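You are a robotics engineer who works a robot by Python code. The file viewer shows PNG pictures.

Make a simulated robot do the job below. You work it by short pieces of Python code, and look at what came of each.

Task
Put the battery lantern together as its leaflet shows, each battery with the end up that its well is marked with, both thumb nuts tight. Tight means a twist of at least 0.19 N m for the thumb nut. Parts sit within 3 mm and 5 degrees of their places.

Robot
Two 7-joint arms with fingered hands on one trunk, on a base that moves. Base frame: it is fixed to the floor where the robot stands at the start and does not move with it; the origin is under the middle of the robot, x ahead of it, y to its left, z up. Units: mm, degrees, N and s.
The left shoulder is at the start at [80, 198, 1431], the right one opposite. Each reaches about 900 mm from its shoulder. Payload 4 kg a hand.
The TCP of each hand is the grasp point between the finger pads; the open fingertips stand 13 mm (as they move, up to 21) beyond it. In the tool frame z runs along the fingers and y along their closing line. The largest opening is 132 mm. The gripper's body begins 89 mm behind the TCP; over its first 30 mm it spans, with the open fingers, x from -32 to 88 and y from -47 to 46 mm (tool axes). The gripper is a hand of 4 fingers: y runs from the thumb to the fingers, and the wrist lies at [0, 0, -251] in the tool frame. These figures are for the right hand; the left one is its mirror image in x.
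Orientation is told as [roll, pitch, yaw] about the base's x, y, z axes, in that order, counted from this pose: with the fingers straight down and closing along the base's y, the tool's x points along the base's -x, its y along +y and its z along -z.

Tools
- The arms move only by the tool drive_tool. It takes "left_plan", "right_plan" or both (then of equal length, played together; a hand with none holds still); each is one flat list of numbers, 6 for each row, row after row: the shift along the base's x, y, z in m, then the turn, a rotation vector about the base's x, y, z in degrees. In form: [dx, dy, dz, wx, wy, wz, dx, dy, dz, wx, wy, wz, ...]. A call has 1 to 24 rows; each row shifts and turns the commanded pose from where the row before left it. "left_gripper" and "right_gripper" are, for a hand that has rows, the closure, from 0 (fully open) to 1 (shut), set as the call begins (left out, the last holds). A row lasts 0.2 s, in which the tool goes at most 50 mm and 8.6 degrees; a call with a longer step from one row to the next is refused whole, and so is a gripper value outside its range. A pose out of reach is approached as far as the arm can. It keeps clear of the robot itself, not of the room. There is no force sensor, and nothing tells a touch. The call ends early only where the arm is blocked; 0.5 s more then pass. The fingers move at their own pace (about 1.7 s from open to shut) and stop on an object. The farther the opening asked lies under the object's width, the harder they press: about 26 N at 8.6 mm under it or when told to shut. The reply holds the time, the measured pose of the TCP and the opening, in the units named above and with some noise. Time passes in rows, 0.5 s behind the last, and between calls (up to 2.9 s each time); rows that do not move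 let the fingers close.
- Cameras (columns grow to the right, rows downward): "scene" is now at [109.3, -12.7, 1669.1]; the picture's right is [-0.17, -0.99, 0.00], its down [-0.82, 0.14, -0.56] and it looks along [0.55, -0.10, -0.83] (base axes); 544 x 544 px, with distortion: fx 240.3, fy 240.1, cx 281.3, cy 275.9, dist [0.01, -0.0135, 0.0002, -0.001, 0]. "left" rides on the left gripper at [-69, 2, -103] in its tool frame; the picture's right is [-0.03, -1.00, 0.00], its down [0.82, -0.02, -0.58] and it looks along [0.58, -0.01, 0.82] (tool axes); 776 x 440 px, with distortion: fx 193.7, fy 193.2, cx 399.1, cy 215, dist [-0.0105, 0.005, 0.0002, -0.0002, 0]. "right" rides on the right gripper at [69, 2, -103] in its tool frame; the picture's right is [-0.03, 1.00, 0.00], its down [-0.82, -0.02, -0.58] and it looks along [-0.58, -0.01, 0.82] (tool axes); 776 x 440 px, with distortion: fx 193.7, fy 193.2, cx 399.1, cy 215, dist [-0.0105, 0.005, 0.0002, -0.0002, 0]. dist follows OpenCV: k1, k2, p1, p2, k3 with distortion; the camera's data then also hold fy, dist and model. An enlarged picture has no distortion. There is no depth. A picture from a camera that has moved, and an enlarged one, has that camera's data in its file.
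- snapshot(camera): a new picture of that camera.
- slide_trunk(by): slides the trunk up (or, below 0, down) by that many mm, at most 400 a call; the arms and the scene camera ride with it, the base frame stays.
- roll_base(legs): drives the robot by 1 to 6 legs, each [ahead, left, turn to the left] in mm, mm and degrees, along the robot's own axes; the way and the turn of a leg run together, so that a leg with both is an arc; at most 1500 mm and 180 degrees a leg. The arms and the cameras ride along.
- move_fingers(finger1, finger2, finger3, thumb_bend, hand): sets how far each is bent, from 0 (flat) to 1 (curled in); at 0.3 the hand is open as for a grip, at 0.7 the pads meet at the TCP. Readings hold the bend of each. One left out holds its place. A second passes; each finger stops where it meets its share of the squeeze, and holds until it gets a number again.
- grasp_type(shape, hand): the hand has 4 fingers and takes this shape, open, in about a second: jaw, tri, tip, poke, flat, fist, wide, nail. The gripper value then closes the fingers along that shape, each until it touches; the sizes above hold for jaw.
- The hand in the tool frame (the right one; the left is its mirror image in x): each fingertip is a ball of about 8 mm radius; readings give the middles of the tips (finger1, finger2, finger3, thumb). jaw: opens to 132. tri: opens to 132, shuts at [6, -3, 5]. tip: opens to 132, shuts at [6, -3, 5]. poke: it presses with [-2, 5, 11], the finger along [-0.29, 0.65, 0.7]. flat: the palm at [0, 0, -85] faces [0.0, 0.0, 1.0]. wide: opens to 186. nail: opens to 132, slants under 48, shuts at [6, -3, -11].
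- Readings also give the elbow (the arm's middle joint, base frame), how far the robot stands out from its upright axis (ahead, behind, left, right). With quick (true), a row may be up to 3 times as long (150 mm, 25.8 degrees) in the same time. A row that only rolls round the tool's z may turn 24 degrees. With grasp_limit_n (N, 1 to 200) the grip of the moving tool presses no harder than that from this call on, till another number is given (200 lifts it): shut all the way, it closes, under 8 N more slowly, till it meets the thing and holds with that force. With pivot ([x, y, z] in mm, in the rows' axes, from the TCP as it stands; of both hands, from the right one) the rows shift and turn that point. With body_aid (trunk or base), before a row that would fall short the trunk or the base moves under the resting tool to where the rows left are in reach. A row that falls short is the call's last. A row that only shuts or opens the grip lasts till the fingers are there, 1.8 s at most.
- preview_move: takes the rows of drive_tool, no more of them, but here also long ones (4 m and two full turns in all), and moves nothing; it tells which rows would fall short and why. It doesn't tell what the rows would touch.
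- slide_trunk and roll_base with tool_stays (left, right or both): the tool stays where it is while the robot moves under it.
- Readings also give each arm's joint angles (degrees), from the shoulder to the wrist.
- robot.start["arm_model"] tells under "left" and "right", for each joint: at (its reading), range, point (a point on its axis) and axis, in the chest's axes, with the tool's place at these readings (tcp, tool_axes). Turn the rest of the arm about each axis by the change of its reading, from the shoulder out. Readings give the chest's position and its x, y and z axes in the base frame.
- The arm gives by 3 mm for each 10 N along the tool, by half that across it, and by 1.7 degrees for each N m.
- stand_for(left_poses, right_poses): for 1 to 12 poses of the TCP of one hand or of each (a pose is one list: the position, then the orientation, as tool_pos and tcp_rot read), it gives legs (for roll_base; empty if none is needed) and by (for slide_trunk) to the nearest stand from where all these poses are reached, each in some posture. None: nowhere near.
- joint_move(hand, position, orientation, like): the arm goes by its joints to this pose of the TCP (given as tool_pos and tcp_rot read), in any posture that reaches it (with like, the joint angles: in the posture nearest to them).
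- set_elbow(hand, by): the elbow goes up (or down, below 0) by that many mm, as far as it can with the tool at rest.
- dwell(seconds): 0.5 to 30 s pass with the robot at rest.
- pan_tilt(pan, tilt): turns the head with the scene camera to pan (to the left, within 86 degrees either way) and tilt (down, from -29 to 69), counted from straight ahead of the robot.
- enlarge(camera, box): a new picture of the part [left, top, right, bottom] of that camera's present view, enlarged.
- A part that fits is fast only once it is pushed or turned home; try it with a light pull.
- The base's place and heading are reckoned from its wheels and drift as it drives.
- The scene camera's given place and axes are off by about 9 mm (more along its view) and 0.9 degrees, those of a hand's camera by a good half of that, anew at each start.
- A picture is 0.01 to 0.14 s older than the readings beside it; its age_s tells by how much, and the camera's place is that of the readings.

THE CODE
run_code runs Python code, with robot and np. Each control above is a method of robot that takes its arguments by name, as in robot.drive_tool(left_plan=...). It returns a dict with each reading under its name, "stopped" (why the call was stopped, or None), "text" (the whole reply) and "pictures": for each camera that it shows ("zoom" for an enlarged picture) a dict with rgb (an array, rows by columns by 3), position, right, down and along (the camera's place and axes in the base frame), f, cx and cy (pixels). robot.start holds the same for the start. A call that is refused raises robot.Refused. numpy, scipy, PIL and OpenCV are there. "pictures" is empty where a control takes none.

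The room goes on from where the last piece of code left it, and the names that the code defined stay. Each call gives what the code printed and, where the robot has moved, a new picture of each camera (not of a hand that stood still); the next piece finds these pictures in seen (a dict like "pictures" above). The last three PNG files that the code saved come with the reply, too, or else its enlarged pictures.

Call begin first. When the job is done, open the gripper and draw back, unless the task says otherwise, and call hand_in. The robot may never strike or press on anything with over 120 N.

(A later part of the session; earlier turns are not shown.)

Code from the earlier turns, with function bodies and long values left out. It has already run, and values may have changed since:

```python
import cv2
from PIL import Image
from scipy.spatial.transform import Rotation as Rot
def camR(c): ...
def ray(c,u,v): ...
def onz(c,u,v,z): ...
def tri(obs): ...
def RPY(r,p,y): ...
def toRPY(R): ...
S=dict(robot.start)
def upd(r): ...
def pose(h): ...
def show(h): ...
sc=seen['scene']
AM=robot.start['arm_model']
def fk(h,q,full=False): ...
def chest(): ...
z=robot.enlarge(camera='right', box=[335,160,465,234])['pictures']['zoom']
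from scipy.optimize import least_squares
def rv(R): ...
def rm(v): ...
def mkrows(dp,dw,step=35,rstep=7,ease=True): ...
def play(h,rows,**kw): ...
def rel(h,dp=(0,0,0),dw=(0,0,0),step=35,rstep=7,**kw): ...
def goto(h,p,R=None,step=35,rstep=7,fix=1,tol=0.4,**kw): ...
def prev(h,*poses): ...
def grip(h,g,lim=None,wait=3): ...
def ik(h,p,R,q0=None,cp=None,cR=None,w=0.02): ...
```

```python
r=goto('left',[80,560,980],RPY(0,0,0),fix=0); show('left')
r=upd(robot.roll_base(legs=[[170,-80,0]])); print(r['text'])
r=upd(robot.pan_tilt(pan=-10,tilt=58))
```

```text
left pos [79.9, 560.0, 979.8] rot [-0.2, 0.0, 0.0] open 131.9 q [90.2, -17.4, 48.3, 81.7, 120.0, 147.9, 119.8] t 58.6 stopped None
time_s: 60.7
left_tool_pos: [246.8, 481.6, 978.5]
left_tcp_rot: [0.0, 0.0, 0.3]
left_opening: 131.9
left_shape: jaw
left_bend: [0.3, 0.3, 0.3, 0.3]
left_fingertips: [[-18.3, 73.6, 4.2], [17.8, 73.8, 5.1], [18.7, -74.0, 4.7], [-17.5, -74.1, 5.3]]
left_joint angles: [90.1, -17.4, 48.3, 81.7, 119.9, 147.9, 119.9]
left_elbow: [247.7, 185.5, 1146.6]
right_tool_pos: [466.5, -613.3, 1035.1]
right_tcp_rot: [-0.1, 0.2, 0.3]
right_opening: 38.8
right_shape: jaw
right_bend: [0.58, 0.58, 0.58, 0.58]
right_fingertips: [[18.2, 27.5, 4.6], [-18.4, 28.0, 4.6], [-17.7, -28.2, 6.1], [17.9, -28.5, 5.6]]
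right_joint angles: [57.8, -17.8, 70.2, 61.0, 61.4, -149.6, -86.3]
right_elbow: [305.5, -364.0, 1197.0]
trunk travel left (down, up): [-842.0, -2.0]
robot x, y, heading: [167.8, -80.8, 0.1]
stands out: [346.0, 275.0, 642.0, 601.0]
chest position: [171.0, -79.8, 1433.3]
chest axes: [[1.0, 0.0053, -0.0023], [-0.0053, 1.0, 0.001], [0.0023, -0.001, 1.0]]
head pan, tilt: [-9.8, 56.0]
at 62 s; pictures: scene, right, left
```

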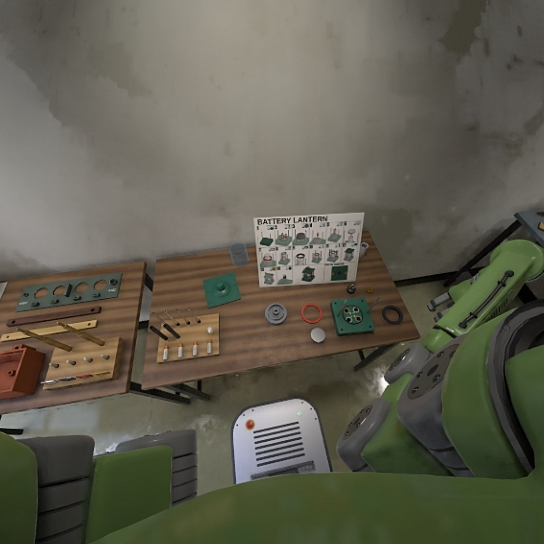

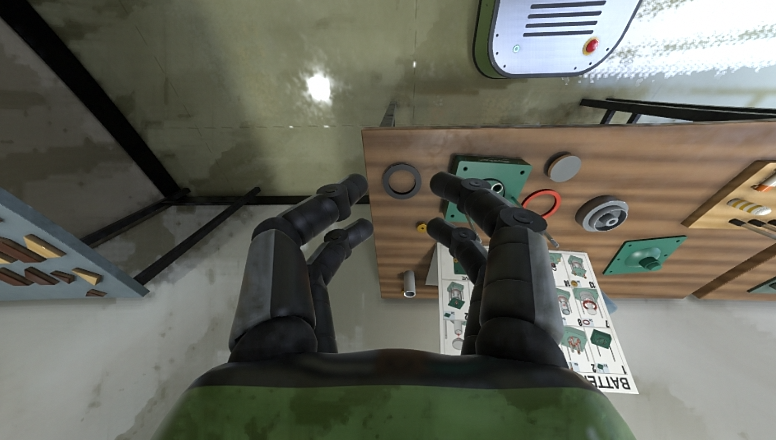

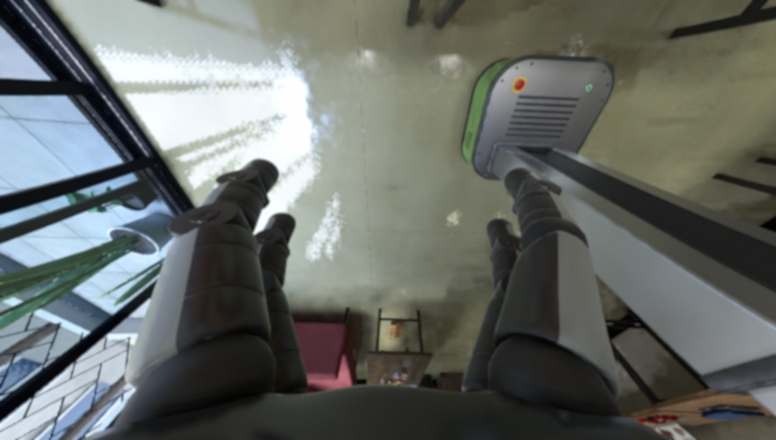

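```python
sc2=seen['scene']; rc=seen['right']
print('leaf TL',tri([(sc2,253,217),(rc,638,393),(sc,267.5,195)]))
print('leaf TR',tri([(sc2,364,212),(sc,366.5,191)]))
print('leaf BL',tri([(sc2,260,288),(rc,586,250),(sc,271,263)]))
print('leaf BR',tri([(sc2,356,282),(rc,437,243),(sc,359,257)]))
z=robot.enlarge(camera='scene', box=[250,205,370,295])
z=robot.enlarge(camera='scene', box=[310,255,400,345])
z=robot.enlarge(camera='scene', box=[140,290,230,380])
```

```text
leaf TL (array([ 961.8, -100.7, 1014.8]), [np.float64(3.719592847881336), np.float64(2.6624908146955635), np.float64(1.111785696663911)])
leaf TR (array([ 895.5, -512.3, 1032.3]), [np.float64(0.3452303240970708), np.float64(0.34523032409682775)])
leaf BL (array([802. , -84.6, 746.3]), [np.float64(2.832650273716828), np.float64(1.054233861213766), np.float64(2.176324601978944)])
leaf BR (array([ 761.4, -511.9,  749.8]), [np.float64(5.125918061965224), np.float64(2.7916463308638293), np.float64(3.0302487575513166)])
at 62 s; pictures: 084_zoom.png, 085_zoom.png, 086_zoom.png
```

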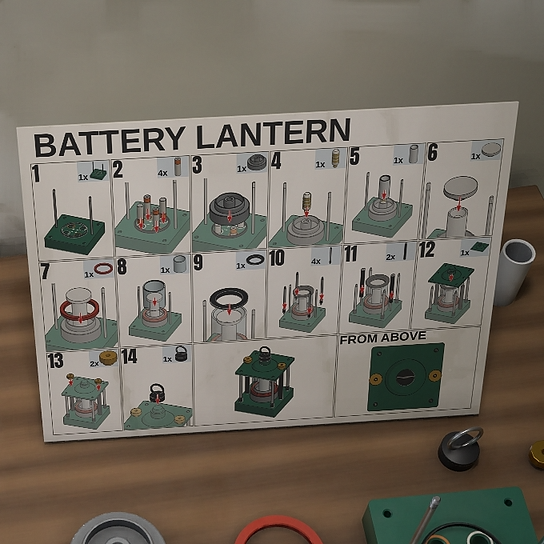

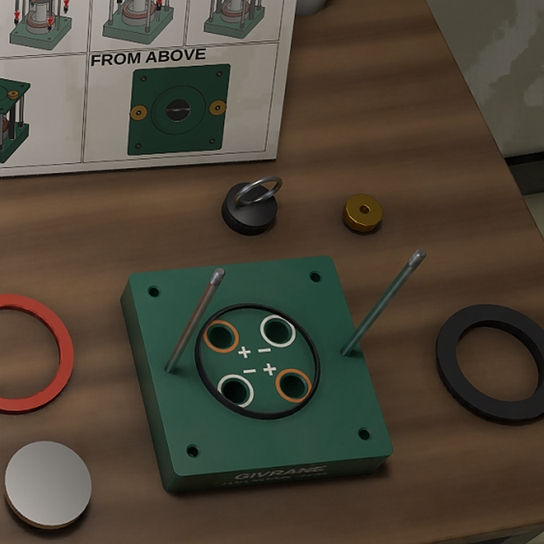

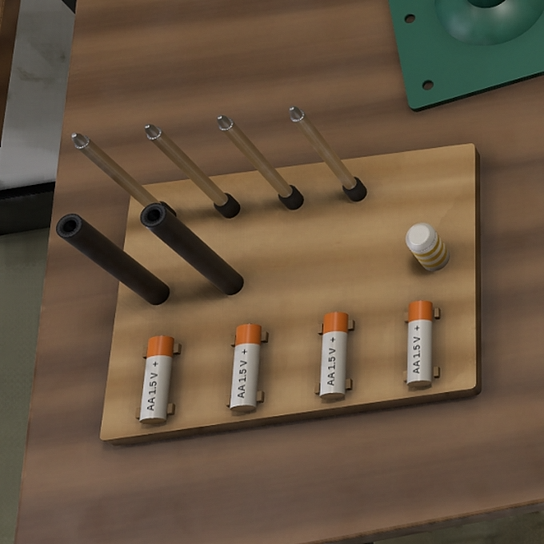

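```python
def toolR(z,x):
    z=np.array(z,float);z/=np.linalg.norm(z);x=np.array(x,float);x-=z*(x@z);x/=np.linalg.norm(x);return np.array([x,np.cross(z,x),z]).T
Rl=toolR([0.85,0.1,-0.5],[0,-0.6,1])
t=prev('right',([880,-690,1030],Rl))
if 'every row' in t:
    grip('right',0,wait=0)
    r=goto('right',[880,-690,1030],Rl,fix=0); show('right')
```

```text
right hand would fall short: row 1 (row 1: joint 7 at its end (1 is at the shoulder); short by 210.0 mm and 77.0 degrees; the last pose is in reach with the trunk moved by -50.0 mm; with body_aid the robot looks for a place from which the rows are in reach)
right fingertips at the last pose, as now bent (base frame): [[887.0, -723.0, 1026.0], [870.0, -704.0, 1001.0], [881.0, -657.0, 1029.0], [899.0, -676.0, 1054.0]]
at 62 s; pictures: scene
```

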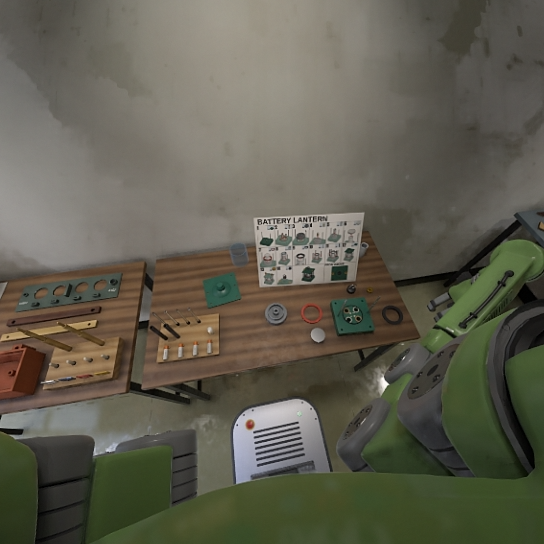

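```python
def path(h,wps,step=35,rstep=7,fix=1,check=True,**kw):
    if check:
        p0,Rc=pose(h); flat=[]
        for p,R in wps:
            p=np.array(p,float); flat+=list(np.r_[(p-p0)/1000,rv(R@Rc.T)]); p0,Rc=p,R
        t=robot.preview_move(**{h+'_plan':[float(x) for x in flat]})['text']
        if 'every row' not in t: print(t); raise Exception('not in reach')
    for i,(p,R) in enumerate(wps):
        r=goto(h,p,R,step,rstep,fix=fix if i==len(wps)-1 else 0,**kw)
        p0,Rc=pose(h)
        if r['stopped'] or np.linalg.norm(p0-p)>12 or np.linalg.norm(rv(R@Rc.T))>4: show(h); raise Exception('path failed')
    show(h); return r
Rl=toolR([0.8,-0.1,-0.5],[0,-0.8,1])
grip('right',0,wait=0)
r=path('right',[([560,-640,1030],RPY(0,-15,0)@rm([0,0,90])),([650,-680,1030],RPY(0,-35,0)@rm([0,0,175])),([860,-690,1030],Rl)],fix=0)
```

```text
open 131.2 tips [[17.9, 74.1, 5.4], [-17.6, 74.5, 4.9], [-18.1, -74.4, 5.8], [17.3, -75.2, 4.9]] [0.3, 0.3, 0.3, 0.3]
right pos [860.3, -690.7, 1031.7] rot [-46.9, 39.4, 113.8] open 131.2 q [44.7, 33.1, 33.9, 13.6, 64.3, -48.2, 78.7] t 74.7 stopped None
at 75 s; pictures: scene, right
```

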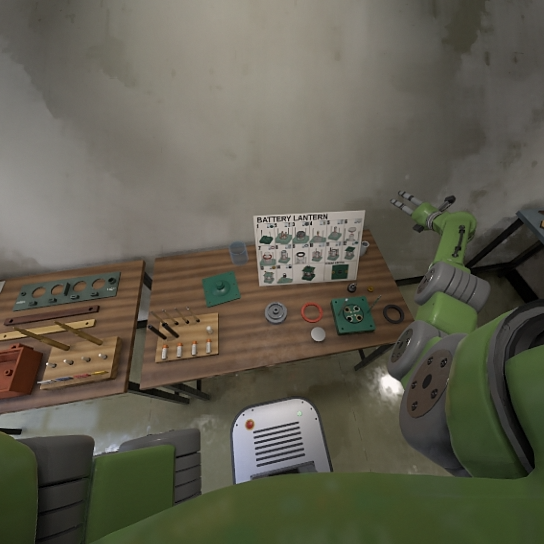

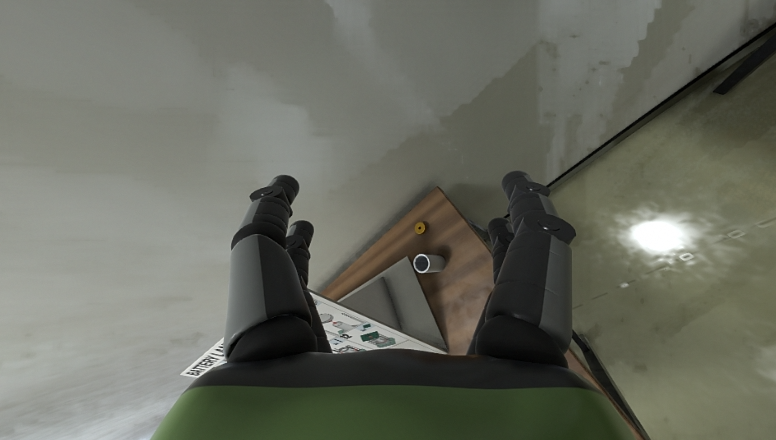

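```python
rc=seen['right']
z=robot.enlarge(camera='right', box=[330,180,530,360])['pictures']['zoom']
print('nut2',onz(rc,420,228,757),'tube',onz(rc,437,263,750), 'stand corner',onz(rc,408,257,755),'table corner',onz(rc,438,185,750))
```

```text
nut2 [ 975.7 -597.9  757. ] tube [ 893.7 -584.8  750. ] stand corner [ 941.9 -535.4  755. ] table corner [1030.1 -687.1  750. ]
at 75 s; pictures: 095_zoom.png
```

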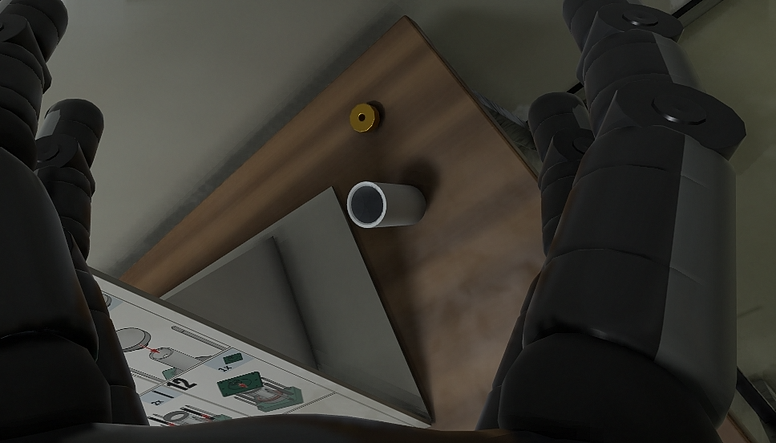

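```python
def proj(c,p):
    q=camR(c).T@(np.array(p,float)-np.array(c['position'])); x,y=q[0]/q[2],q[1]/q[2]
    if c.get('dist') is not None:
        k1,k2,p1,p2,k3=c['dist']; r2=x*x+y*y; s=1+k1*r2+k2*r2*r2
        x,y=x*s+2*p1*x*y+p2*(r2+2*x*x), y*s+p1*(r2+2*y*y)+2*p2*x*y
    return np.array([c['cx']+c['f']*x,c['cy']+c.get('fy',c['f'])*y])
CAM0={'right':(np.array([69,2,-103.]),np.array([[-0.026,1,0],[-0.816,-0.021,-0.577],[-0.577,-0.015,0.816]]).T),
      'left':(np.array([-69,2,-103.]),np.array([[-0.026,-1,0],[0.816,-0.021,-0.577],[0.577,-0.015,0.816]]).T)}
def handcam(h):
    p,R=pose(h); t,Rc=CAM0[h]; M=R@Rc
    return dict(position=p+R@t,right=M[:,0],down=M[:,1],along=M[:,2],f=193.7,fy=193.2,cx=399.1,cy=215.,dist=np.array([-0.0105,0.005,0.0002,-0.0002,0]))
def look(h,p,w=130):
    if h=='scene':
        c=robot.snapshot(camera='scene')['pictures']['scene']; W,H=544,544; hh=w
    else: c=handcam(h); W,H=776,440; hh=w*440/776
    u,v=proj(c,p); u=np.clip(u,w/2,W-w/2); v=np.clip(v,hh/2,H-hh/2)
    z=robot.enlarge(camera=h,box=[int(u-w/2),int(v-hh/2),int(u-w/2)+int(w),int(v-hh/2)+int(round(hh))])['pictures']['zoom']
    z=dict(z); z['cam']=h
    if h!='scene': z['tool']=pose(h)
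    return z
def save(name,im): Image.fromarray(np.ascontiguousarray(im)).save(name+'.png')
def mosaic(ims,n=2,scale=1):
    ims=[i['rgb'] if isinstance(i,dict) else i for i in ims]
    h=max(i.shape[0] for i in ims);w=max(i.shape[1] for i in ims)
    M=np.zeros((h*((len(ims)+n-1)//n),w*n,3),np.uint8)
    for k,i in enumerate(ims): M[k//n*h:k//n*h+i.shape[0],k%n*w:k%n*w+i.shape[1]]=i
    return cv2.resize(M,None,fx=scale,fy=scale,interpolation=cv2.INTER_AREA) if scale!=1 else M
def YT(yaw,tilt=0,az=0):
    # hand yawed, then its fingers leaned by tilt towards azimuth az
    a=np.radians(az); return rm(np.array([np.sin(a),-np.cos(a),0])*tilt)@RPY(0,0,yaw)
B=np.array([600,-434,785.])
views=[]
r=path('right',[([650,-660,1030],YT(-175,35,0)),([590,-434,1000],YT(-180,25,0))],fix=0)
upd(robot.dwell(seconds=0.5)); views.append(look('right',B,170))
for p,R in [([560,-434,990],YT(-180,55,0)),([610,-470,990],YT(-140,10,0)),([600,-500,990],YT(-90,10,0)),([600,-380,990],YT(-90,10,-90))]:
    path('right',[(p,R)],fix=0); upd(robot.dwell(seconds=0.5)); views.append(look('right',B,170))
save('m',mosaic(views))
```

```text
STOPPED stopped in row 7 (right hand): the arm was blocked (arm near the robot's body); the commanded pose is now the measured one
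right pos [613.6, -520.3, 1012.2] rot [1.8, 28.7, -177.7] open 131.3 q [45.3, -35.0, 75.4, 67.9, 52.7, -105.1, 78.8] t 80.2 stopped stopped in row 7 (right hand): the arm was blocked (arm near the robot's body); the commanded pose is now the measured one
Traceback (most recent call last):
  File "code17", line 34, in <module>
    r=path('right',[([650,-660,1030],YT(-175,35,0)),([590,-434,1000],YT(-180,25,0))],fix=0)
  File "code15", line 12, in path
    if r['stopped'] or np.linalg.norm(p0-p)>12 or np.linalg.norm(rv(R@Rc.T))>4: show(h); raise Exception('path failed')
                                                                                         ^^^^^^^^^^^^^^^^^^^^^^^^^^^^^^
Exception: path failed
at 80 s; pictures: scene, right
```

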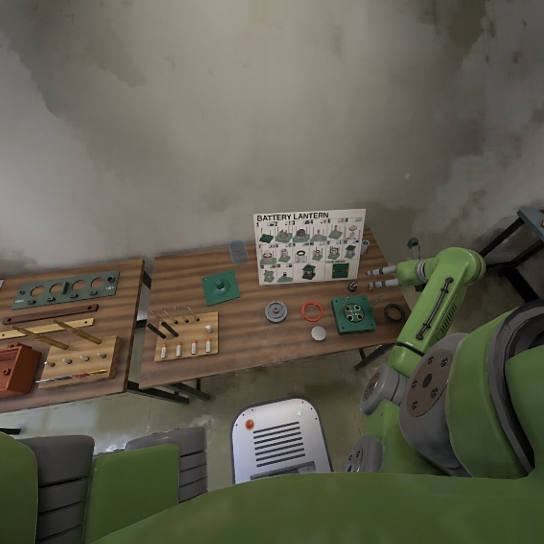

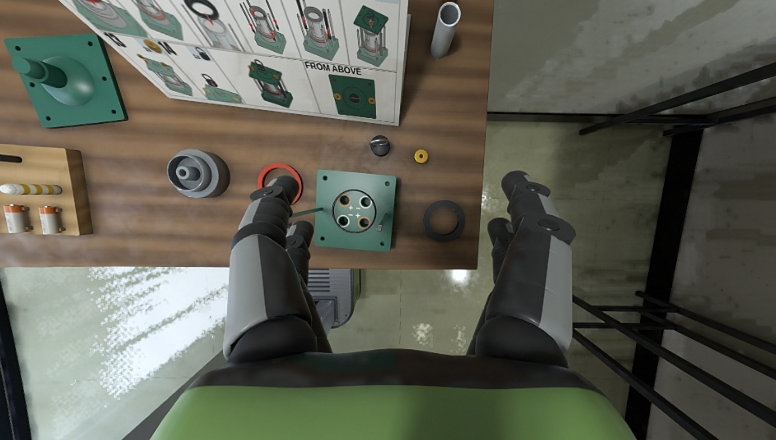

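```python
r=upd(robot.roll_base(legs=[[-130,-40,0]],tool_stays='right')); show('right')
r=upd(robot.slide_trunk(by=-100,tool_stays='right')); show('right'); print(S['robot x, y, heading'],S['chest position'])
views=[]
for p,R in [([590,-434,990],YT(-180,25,0)),([580,-434,985],YT(-180,55,0)),([610,-470,985],YT(-140,10,0)),([600,-500,985],YT(-90,10,0)),([600,-380,985],YT(-90,10,-90)),([560,-434,985],YT(-20,10,0))]:
    path('right',[(p,R)],fix=0); upd(robot.dwell(seconds=0.5)); views.append(look('right',B,190))
save('m',mosaic(views))
```

```text
right pos [614.9, -518.1, 1013.3] rot [1.8, 28.7, -177.6] open 131.3 q [28.7, -13.6, 68.5, 51.0, 42.1, -96.2, 89.4] t 83.7 stopped None
right pos [614.7, -518.0, 1013.8] rot [1.8, 28.7, -177.6] open 131.3 q [28.7, -11.2, 77.5, 51.8, 49.5, -112.3, 99.7] t 86.0 stopped None
[40.4, -119.4, 0.5] [41.7, -118.9, 1321.8]
right pos [590.1, -433.4, 988.7] rot [0.2, 25.0, -179.7] open 131.3 q [18.5, -24.5, 83.3, 58.4, 45.2, -114.1, 111.3] t 87.3 stopped None
right pos [579.5, -433.3, 985.3] rot [-0.3, 54.9, 179.5] open 131.3 q [25.5, -43.0, 65.8, 90.3, 43.5, -73.9, 84.9] t 89.7 stopped None
right pos [612.0, -471.6, 984.7] rot [6.4, 7.6, -139.6] open 131.3 q [19.7, 2.7, 74.4, 37.9, 52.9, -133.6, 81.3] t 92.6 stopped None
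right pos [599.0, -500.3, 983.2] rot [9.8, 0.1, -89.8] open 131.3 q [23.4, 4.6, 67.2, 46.7, 58.7, -140.7, 33.0] t 95.6 stopped None
right pos [599.7, -377.0, 986.2] rot [-0.1, -9.9, -90.0] open 131.3 q [2.6, 3.6, 77.0, 32.6, 49.0, -147.5, 53.4] t 97.7 stopped None
right pos [560.7, -434.1, 984.8] rot [3.4, -9.5, -20.1] open 131.3 q [17.1, -10.1, 72.4, 60.9, 64.9, -149.9, -23.6] t 101.2 stopped None
at 102 s; pictures: scene, right, left, m.png
```

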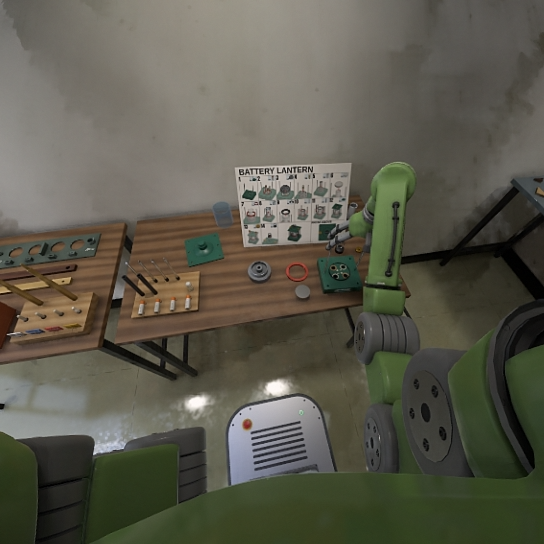

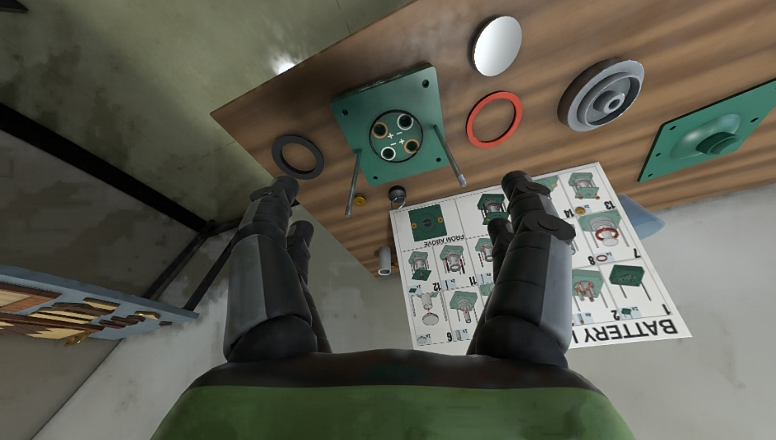

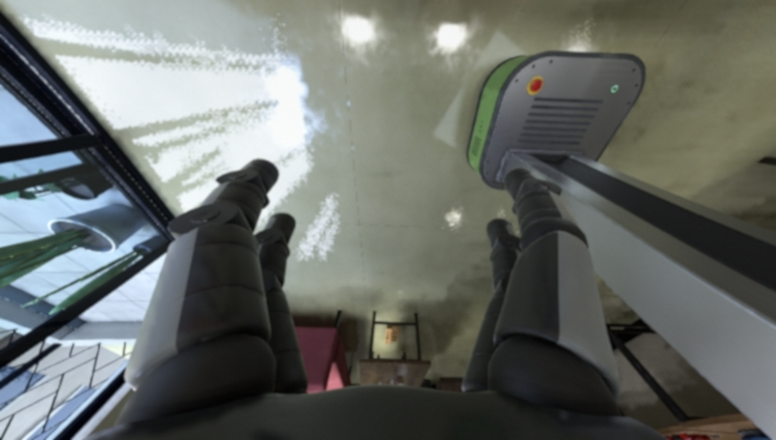

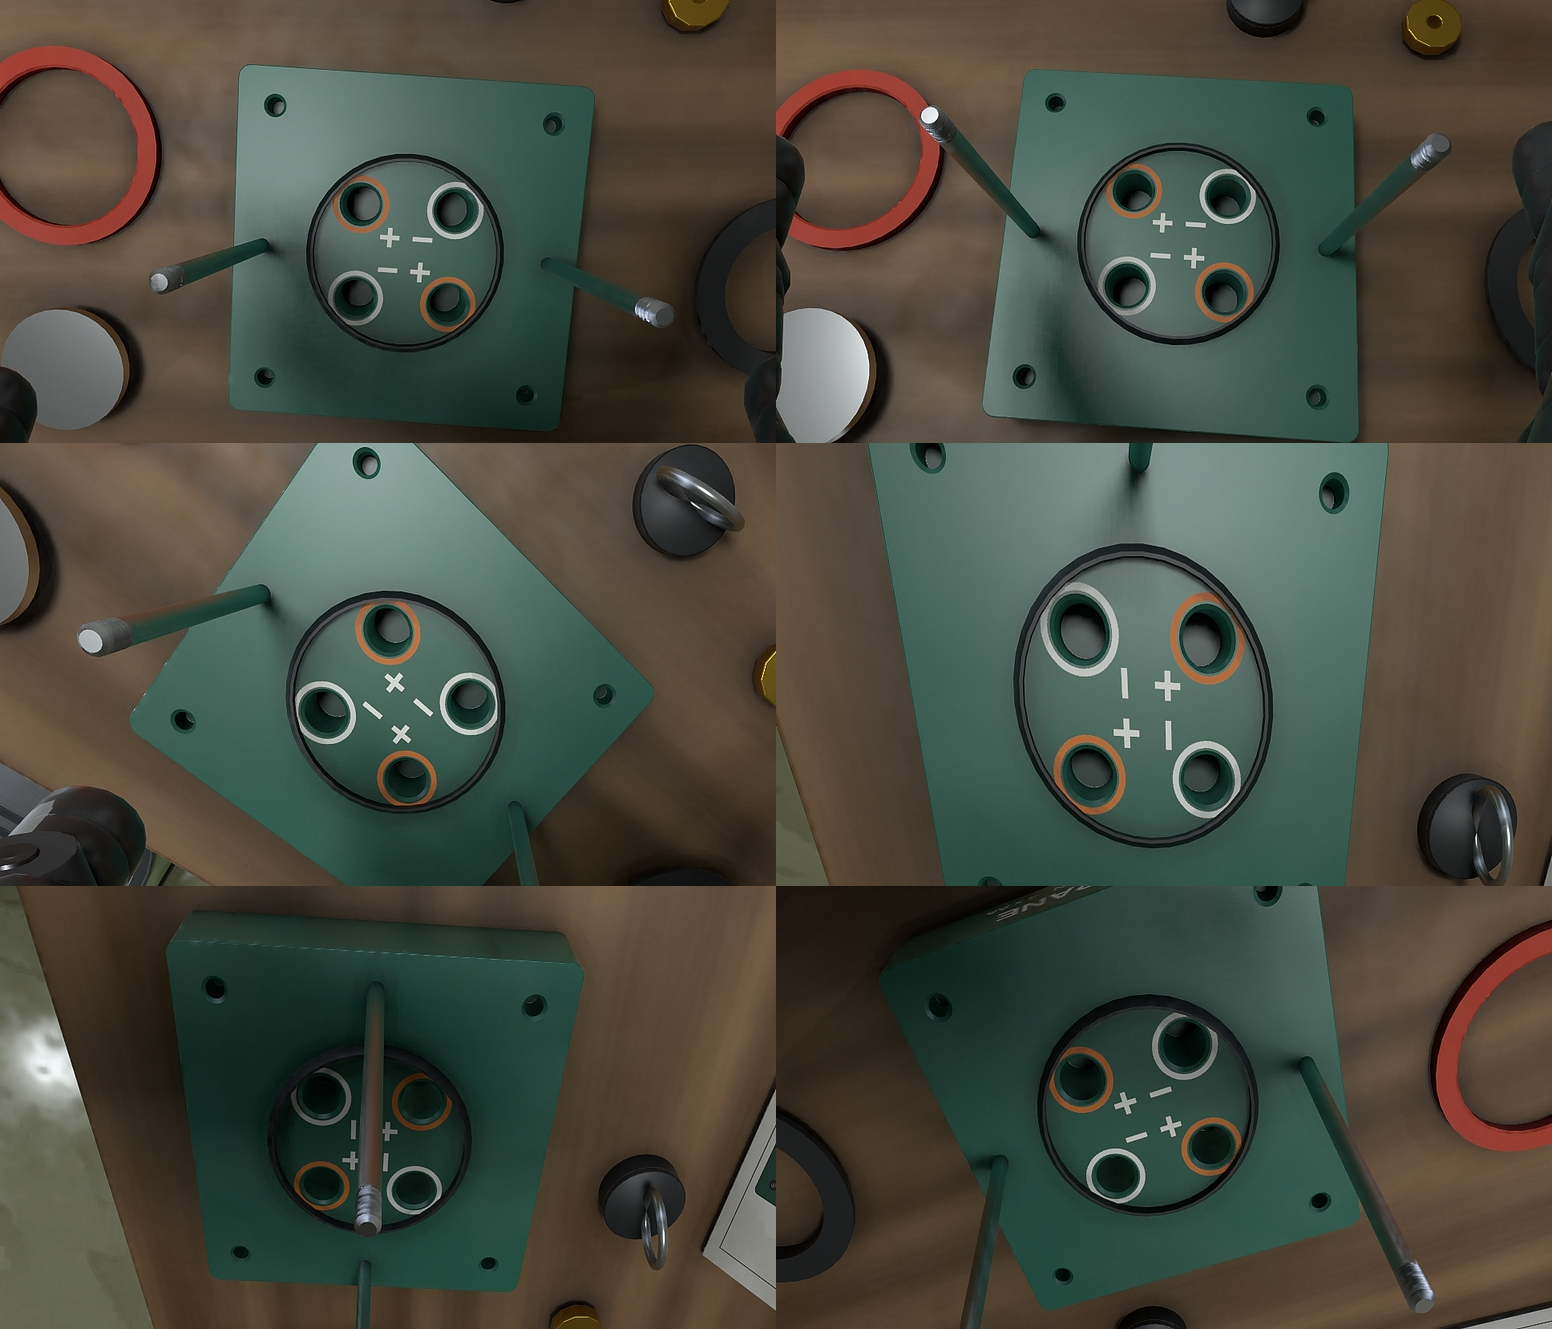

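```python
O=[dict(pFL=(390,238),mFR=(422,239),mNL=(388,270),pNR=(420,272),FL=(275,105),FR=(553,123),NL=(264,377),NR=(525,394),tL=(158,283),tR=(662,315)),
dict(pFL=(1162,222),mFR=(1195,224),mNL=(1160,256),pNR=(1194,258),FL=(1055,103),FR=(1316,116),NL=(1024,376),NR=(1317,397),tL=(930,115),tR=(1440,143)),
dict(pFL=(394,683),mFR=(423,707),mNL=(372,710),pNR=(401,734),FL=(366,463),FR=(603,694),NL=(182,719),tL=(91,641)),
dict(mNL=(1124,683),pFL=(1167,685),pNR=(1126,733),mFR=(1168,735),NL=(930,455),FL=(1333,492)),
dict(mNL=(353,1130),pFL=(390,1131),pNR=(350,1160),mFR=(385,1162),NL=(215,988),FL=(534,1005),NR=(240,1252),FR=(488,1263),tL=(367,1229)),
dict(pNR=(1126,1103),mNL=(1160,1092),mFR=(1136,1137),pFL=(1170,1126),NR=(939,1006),NL=(1267,890),FR=(1063,1275),FL=(1320,1201),tL=(1422,1306))]
OB=[]
for k,o in enumerate(O):
    for n,(u,v) in o.items(): OB.append((views[k],n,u-776*(k%2),v-443*(k//2)))
def corr(c,d):
    R=camR(c); R2=R@rm(d[3:6]); c2=dict(c); c2['position']=np.array(c['position'])+R@d[:3]
    c2['right'],c2['down'],c2['along']=R2.T
    if len(d)>6: c2['f']=c['f']*(1+d[6]/100)
    return c2
def bundle(OB,nd=6):
    names=sorted({o[1] for o in OB})
    p0=[tri([(c,u,v) for c,n,u,v in OB if n==m])[0] for m in names]
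    def f(x):
        P=dict(zip(names,x[nd:].reshape(-1,3)))
        return np.concatenate([proj(corr(c,x[:nd]),P[n])-(u,v) for c,n,u,v in OB]+[x[:3]*0.1,x[3:nd]*0.5])
    s=least_squares(f,np.r_[np.zeros(nd),np.ravel(p0)])
    cov=np.linalg.inv(s.jac.T@s.jac)
    print('delta',np.round(s.x[:nd],2).tolist(),'sd',np.round(np.sqrt(np.diag(cov))[:nd],2).tolist(),'rms',np.sqrt(np.mean(s.fun**2)))
    return s.x[:nd],dict(zip(names,s.x[nd:].reshape(-1,3))),s.fun
D,PP,res=bundle(OB)
for n in PP: print(n,PP[n])
for (c,n,u,v),e in zip(OB,res.reshape(-1,2)): print([i for i,w in enumerate(views) if w is c][0],n,e,end='; ')
bundle(OB,7);
```

```text
delta [0.99, -2.74, -7.83, -0.47, -0.25, -0.51] sd [0.33, 0.41, 0.3, 0.08, 0.07, 0.06] rms 1.2626582202934795
FL [ 649.9 -387.5  794.8]
FR [ 642.  -497.5  795.1]
NL [ 539.8 -379.5  794.6]
NR [ 531.3 -489.4  794.4]
mFR [ 596.7 -445.8  796. ]
mNL [ 584.4 -431.6  796.1]
pFL [ 597.8 -432.6  795.9]
pNR [ 583.3 -444.8  795.9]
tL [ 595.7 -380.4  937.6]
tR [ 587.2 -497.4  935.7]
0 pFL [-0.3  0.3]; 0 mFR [0.3 1.6]; 0 mNL [-0.4  1.2]; 0 pNR [-0.2  1.6]; 0 FL [0.1 1.5]; 0 FR [0.  1.1]; 0 NL [1.3 0.2]; 0 NR [0.4 1.5]; 0 tL [0.6 0.4]; 0 tR [0.2 0. ]; 1 pFL [ 1.1 -0.3]; 1 mFR [ 1.1 -0.1]; 1 mNL [ 1.1 -0.9]; 1 pNR [ 0.4 -0.4]; 1 FL [ 0.9 -0.5]; 1 FR [ 0.5 -0.3]; 1 NL [ 1.5 -0.9]; 1 NR [ 0.3 -0.4]; 1 tL [ 1.6 -1.5]; 1 tR [-0.2  0. ]; 2 pFL [-0.8  0.2]; 2 mFR [-1.2  1. ]; 2 mNL [-1.   1.4]; 2 pNR [-1.5  1.3]; 2 FL [-1.5  0.4]; 2 FR [0.4 0.8]; 2 NL [0.9 2.6]; 2 tL [-2.7  0.7]; 3 mNL [ 2.1 -0. ]; 3 pFL [2.7 0.4]; 3 pNR [ 2.  -0.4]; 3 mFR [ 2.4 -0.3]; 3 NL [ 1.2 -3. ]; 3 FL [2.6 0.3]; 4 mNL [-1.2 -2.1]; 4 pFL [-3.7 -1.8]; 4 pNR [ 0.9 -1.6]; 4 mFR [-0.5 -1.8]; 4 NL [-1.6 -1.7]; 4 FL [-0.6 -1.1]; 4 NR [-0.7 -2.1]; 4 FR [ 0.7 -1.4]; 4 tL [ 0.  -2.9]; 5 pNR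 [-1.7  0.5]; 5 mNL [-0.7  0.8]; 5 mFR [-0.3  0.8]; 5 pFL [-0.2  1.1]; 5 NR [-0.3  1.4]; 5 NL [-1.7  1.1]; 5 FR [0.7 0.8]; 5 FL [-1.2 -0. ]; 5 tL [-2.5  1.8]; delta [1.08, -2.8, -10.3, -0.48, -0.26, -0.55, 1.14] sd [0.34, 0.42, 0.86, 0.08, 0.07, 0.06, 0.37] rms 1.221812027959028
at 102 s; pictures: none, as the robot has not moved
```

```python
B=np.array([590.7,-438.6,796.])
path('right',[([560,-434,990],YT(-100,20,0)),([560,-438,990],YT(-180,40,0))],fix=0)
upd(robot.dwell(seconds=0.5)); views.append(look('right',B,190))
for p,R in [([520,-438,930],YT(-180,60,0)),([500,-438,880],YT(-180,80,0)),([510,-438,850],YT(-180,90,0)),([500,-480,880],rm([0,0,25])@YT(-180,75,0)),([500,-400,880],rm([0,0,-25])@YT(-180,75,0)),([500,-438,880],YT(-180,40,0))]:
    path('right',[(p,R)],fix=0); upd(robot.dwell(seconds=0.5)); views.append(look('right',B,220))
save('m',mosaic(views[6:],scale=0.8))
```

```text
STOPPED stopped in row 12 (right hand): the arm was blocked (arm near the robot's body); the commanded pose is now the measured one
right pos [559.1, -436.8, 990.8] rot [10.9, 34.2, -157.3] open 131.3 q [24.8, -41.5, 86.7, 72.9, 48.6, -103.9, 82.2] t 107.5 stopped stopped in row 12 (right hand): the arm was blocked (arm near the robot's body); the commanded pose is now the measured one
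Traceback (most recent call last):
  File "code20", line 3, in <module>
    path('right',[([560,-434,990],YT(-100,20,0)),([560,-438,990],YT(-180,40,0))],fix=0)
    ~~~~^^^^^^^^^^^^^^^^^^^^^^^^^^^^^^^^^^^^^^^^^^^^^^^^^^^^^^^^^^^^^^^^^^^^^^^^^^^^^^^
  File "code15", line 12, in path
    if r['stopped'] or np.linalg.norm(p0-p)>12 or np.linalg.norm(rv(R@Rc.T))>4: show(h); raise Exception('path failed')
                                                                                         ^^^^^^^^^^^^^^^^^^^^^^^^^^^^^^
Exception: path failed
at 108 s; pictures: scene, right
```

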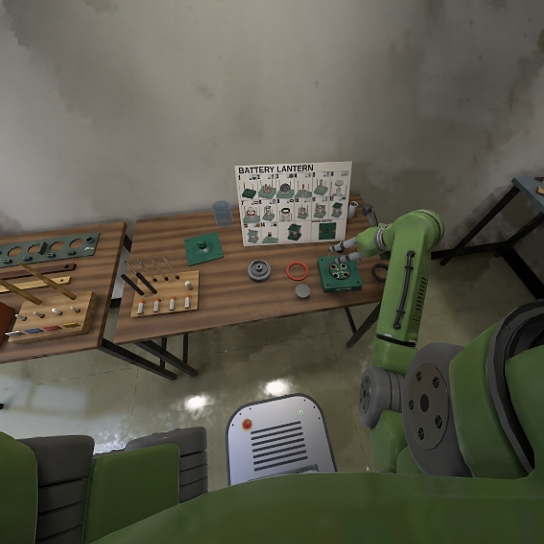

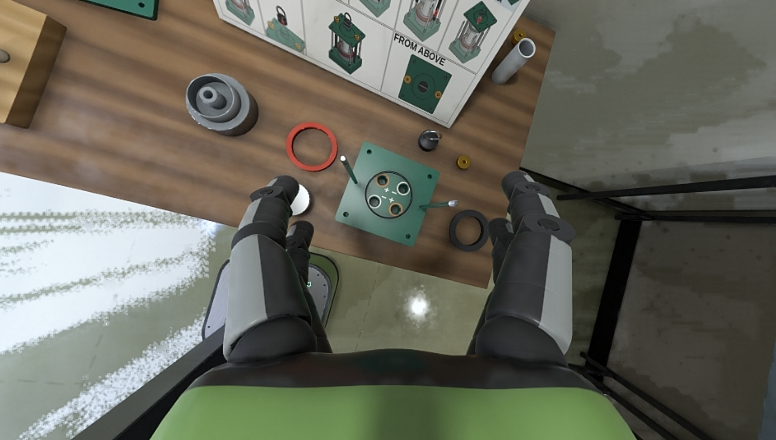

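```python
print(S['right_elbow'])
r=upd(robot.set_elbow(hand='right',by=-40)); print(r['text'])
```

```text
[152.8, -330.5, 1081.0]
time_s: 108.3
left_tool_pos: [116.2, 442.8, 881.4]
left_tcp_rot: [0.0, 0.0, 0.5]
left_opening: 131.9
left_shape: jaw
left_bend: [0.3, 0.3, 0.3, 0.3]
left_fingertips: [[-18.3, 73.6, 4.2], [17.8, 73.8, 5.1], [18.7, -74.0, 4.7], [-17.5, -74.1, 5.3]]
left_joint angles: [90.2, -23.7, 65.2, 73.2, 115.6, 153.1, 115.4]
left_elbow: [120.5, 148.4, 1035.1]
right_tool_pos: [558.8, -436.7, 991.2]
right_tcp_rot: [10.9, 34.2, -157.2]
right_opening: 131.3
right_shape: jaw
right_bend: [0.3, 0.3, 0.3, 0.3]
right_fingertips: [[17.9, 74.1, 5.4], [-17.6, 74.5, 4.9], [-18.1, -74.4, 5.8], [17.3, -75.2, 4.9]]
right_joint angles: [24.8, -39.5, 84.8, 75.2, 50.1, -107.0, 84.3]
right_elbow: [155.7, -334.8, 1071.6]
trunk travel left (down, up): [-711.0, 129.0]
robot x, y, heading: [40.4, -119.4, 0.5]
stands out: [567.0, 275.0, 644.0, 409.0]
chest position: [40.5, -118.1, 1292.2]
chest axes: [[1.0, 0.0066, -0.0007], [-0.0066, 1.0, -0.0005], [0.0007, 0.0005, 1.0]]
head pan, tilt: [-10.0, 57.9]
at 108 s; pictures: scene
```

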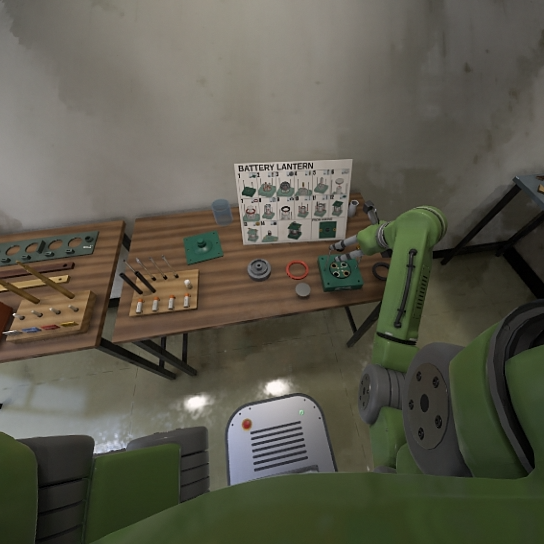

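```python
r=upd(robot.roll_base(legs=[[-70,0,0]],tool_stays='right')); show('right'); print(S['robot x, y, heading'])
views2=[]
for p,R in [([560,-438,985],YT(-180,40,0)),([520,-438,930],YT(-180,60,0)),([500,-438,880],YT(-180,80,0)),([510,-438,850],YT(-180,90,0)),([500,-480,880],rm([0,0,25])@YT(-180,75,0)),([500,-400,880],rm([0,0,-20])@YT(-180,75,0)),([500,-438,880],YT(-180,40,0))]:
    path('right',[(p,R)],fix=0); upd(robot.dwell(seconds=0.5)); views2.append(look('right',B,220))
save('m',mosaic(views2,scale=0.8))
```

```text
right pos [557.1, -436.0, 991.2] rot [10.9, 34.1, -157.1] open 131.3 q [20.4, -22.1, 80.8, 60.0, 46.0, -103.2, 85.8] t 110.3 stopped None
[-26.1, -116.1, 0.2]
right pos [560.7, -440.6, 983.4] rot [0.1, 40.0, -179.9] open 131.3 q [20.0, -27.1, 80.5, 63.2, 40.9, -93.8, 100.2] t 111.6 stopped None
STOPPED stopped in row 5 (right hand): the arm was blocked (arm near the robot's body); the commanded pose is now the measured one
right pos [532.8, -436.9, 945.6] rot [0.1, 53.8, -179.8] open 131.3 q [24.2, -42.0, 70.7, 77.9, 41.3, -67.2, 80.9] t 113.4 stopped stopped in row 5 (right hand): the arm was blocked (arm near the robot's body); the commanded pose is now the measured one
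Traceback (most recent call last):
  File "code22", line 5, in <module>
    path('right',[(p,R)],fix=0); upd(robot.dwell(seconds=0.5)); views2.append(look('right',B,220))
    ~~~~^^^^^^^^^^^^^^^^^^^^^^^
  File "code15", line 12, in path
    if r['stopped'] or np.linalg.norm(p0-p)>12 or np.linalg.norm(rv(R@Rc.T))>4: show(h); raise Exception('path failed')
                                                                                         ^^^^^^^^^^^^^^^^^^^^^^^^^^^^^^
Exception: path failed
at 113 s; pictures: scene, right, left, 137_zoom.png
```

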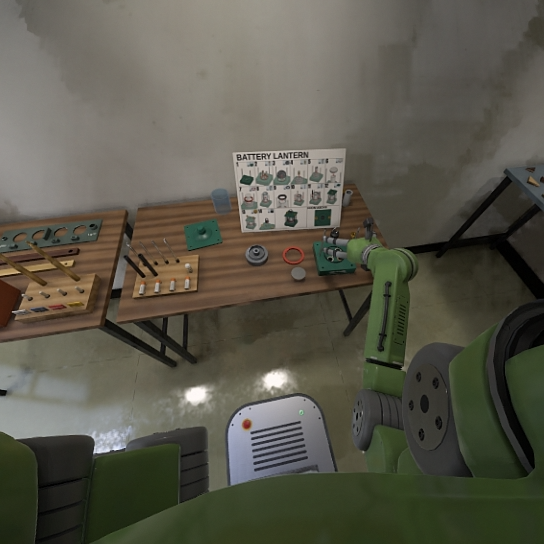

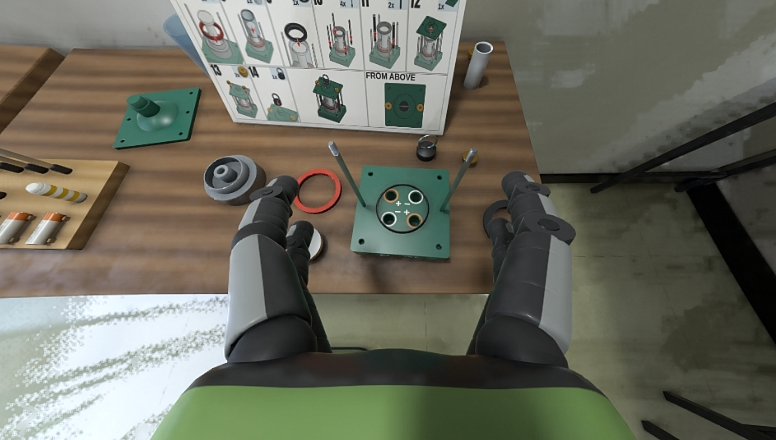

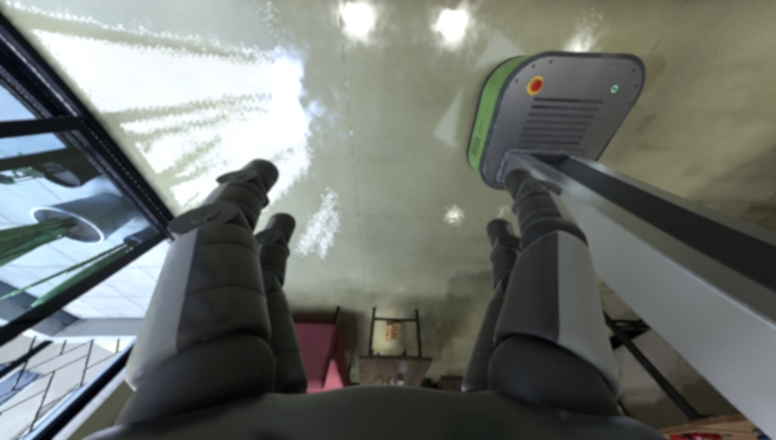

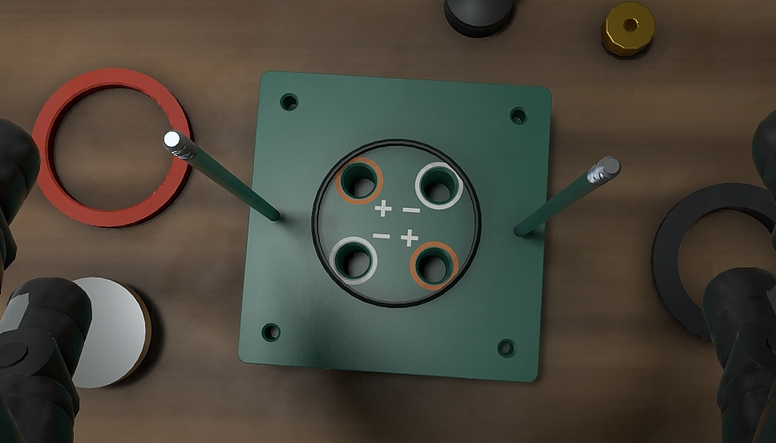

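```python
r=upd(robot.roll_base(legs=[[0,-170,0]],tool_stays='right')); show('right'); print(S['robot x, y, heading'],S['chest position'])
views2=[]
for p,R in [([520,-438,930],YT(-180,60,0)),([500,-438,880],YT(-180,80,0)),([510,-438,850],YT(-180,90,0)),([500,-480,880],rm([0,0,25])@YT(-180,75,0)),([500,-400,880],rm([0,0,-20])@YT(-180,75,0)),([500,-438,880],YT(-180,40,0))]:
    path('right',[(p,R)],fix=0,step=25,rstep=5); upd(robot.dwell(seconds=0.5)); views2.append(look('right',B,220))
save('m',mosaic(views2,scale=1))
```

```text
right pos [531.8, -435.8, 943.4] rot [-0.1, 54.0, -180.0] open 131.3 q [23.8, -42.2, 70.7, 78.1, 41.0, -67.1, 81.2] t 114.1 stopped None
[-30.5, -120.7, 0.5] [-30.3, -120.0, 1295.4]
STOPPED stopped in row 2 (right hand): the arm was blocked (arm near the robot's body); the commanded pose is now the measured one
right pos [531.5, -435.6, 943.7] rot [0.0, 53.9, -179.9] open 131.3 q [23.9, -42.2, 70.8, 78.1, 41.0, -67.2, 81.3] t 114.7 stopped stopped in row 2 (right hand): the arm was blocked (arm near the robot's body); the commanded pose is now the measured one
Traceback (most recent call last):
  File "code23", line 5, in <module>
    path('right',[(p,R)],fix=0,step=25,rstep=5); upd(robot.dwell(seconds=0.5)); views2.append(look('right',B,220))
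    ~~~~^^^^^^^^^^^^^^^^^^^^^^^^^^^^^^^^^^^^^^^
  File "code15", line 12, in path
    if r['stopped'] or np.linalg.norm(p0-p)>12 or np.linalg.norm(rv(R@Rc.T))>4: show(h); raise Exception('path failed')
                                                                                         ^^^^^^^^^^^^^^^^^^^^^^^^^^^^^^
Exception: path failed
at 115 s; pictures: scene
```

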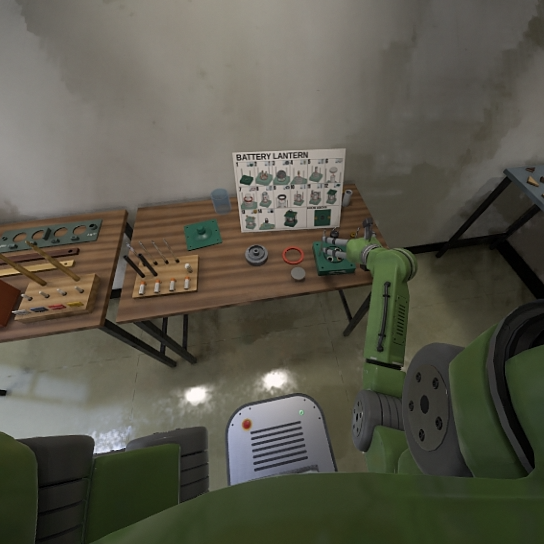

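```python
path('right',[([570,-438,1000],YT(-180,42,0))],fix=0,step=20,rstep=4)
r=upd(robot.roll_base(legs=[[0,-170,0]])); show('right'); print(S['robot x, y, heading'],S['chest position'])
views2=[]
for p,R in [([560,-438,985],YT(-180,40,0)),([520,-438,930],YT(-180,60,0)),([500,-438,880],YT(-180,80,0)),([510,-438,850],YT(-180,90,0)),([500,-480,880],rm([0,0,25])@YT(-180,75,0)),([500,-400,880],rm([0,0,-15])@YT(-180,75,0)),([500,-438,880],YT(-180,40,0))]:
    path('right',[(p,R)],fix=0,step=25,rstep=5); upd(robot.dwell(seconds=0.5)); views2.append(look('right',B,220))
save('m',mosaic(views2,scale=1))
```

```text
right pos [569.4, -437.7, 1002.9] rot [0.1, 42.0, -179.8] open 131.3 q [19.6, -27.8, 83.6, 60.4, 40.1, -90.7, 99.0] t 116.3 stopped None
right pos [572.1, -609.1, 1001.3] rot [0.0, 42.0, -179.9] open 131.3 q [19.7, -27.6, 83.5, 60.3, 40.2, -90.6, 98.9] t 118.3 stopped None
[-29.4, -288.4, 0.4] [-28.6, -291.5, 1299.0]
right pos [558.2, -436.7, 984.5] rot [0.0, 40.3, -179.9] open 131.3 q [-7.4, -36.2, 86.6, 63.0, 20.5, -87.5, 122.9] t 121.2 stopped None
right pos [520.6, -438.7, 930.0] rot [-0.2, 59.9, -180.0] open 131.3 q [-9.9, -52.9, 69.4, 80.8, -2.4, -44.8, 118.0] t 123.4 stopped None
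right pos [501.5, -438.4, 881.9] rot [-0.2, 80.0, 179.8] open 131.3 q [-13.1, -32.8, 20.2, 96.5, -69.4, -16.2, 169.5] t 125.8 stopped None
right hand would fall short: row 1 (row 1: joint 7 at its end (1 is at the shoulder); short by 29.0 mm and 9.0 degrees; another posture of the arm reaches the last pose; with body_aid the robot looks for a place from which the rows are in reach)
right fingertips at the last pose, as now bent (base frame): [[514.0, -511.0, 867.0], [514.0, -511.0, 831.0], [514.0, -363.0, 831.0], [514.0, -363.0, 867.0]]
Traceback (most recent call last):
  File "code24", line 6, in <module>
    path('right',[(p,R)],fix=0,step=25,rstep=5); upd(robot.dwell(seconds=0.5)); views2.append(look('right',B,220))
    ~~~~^^^^^^^^^^^^^^^^^^^^^^^^^^^^^^^^^^^^^^^
  File "code15", line 8, in path
    if 'every row' not in t: print(t); raise Exception('not in reach')
                                       ^^^^^^^^^^^^^^^^^^^^^^^^^^^^^^^
Exception: not in reach
at 126 s; pictures: scene, right, left, 151_zoom.png, 155_zoom.png, 159_zoom.png
```

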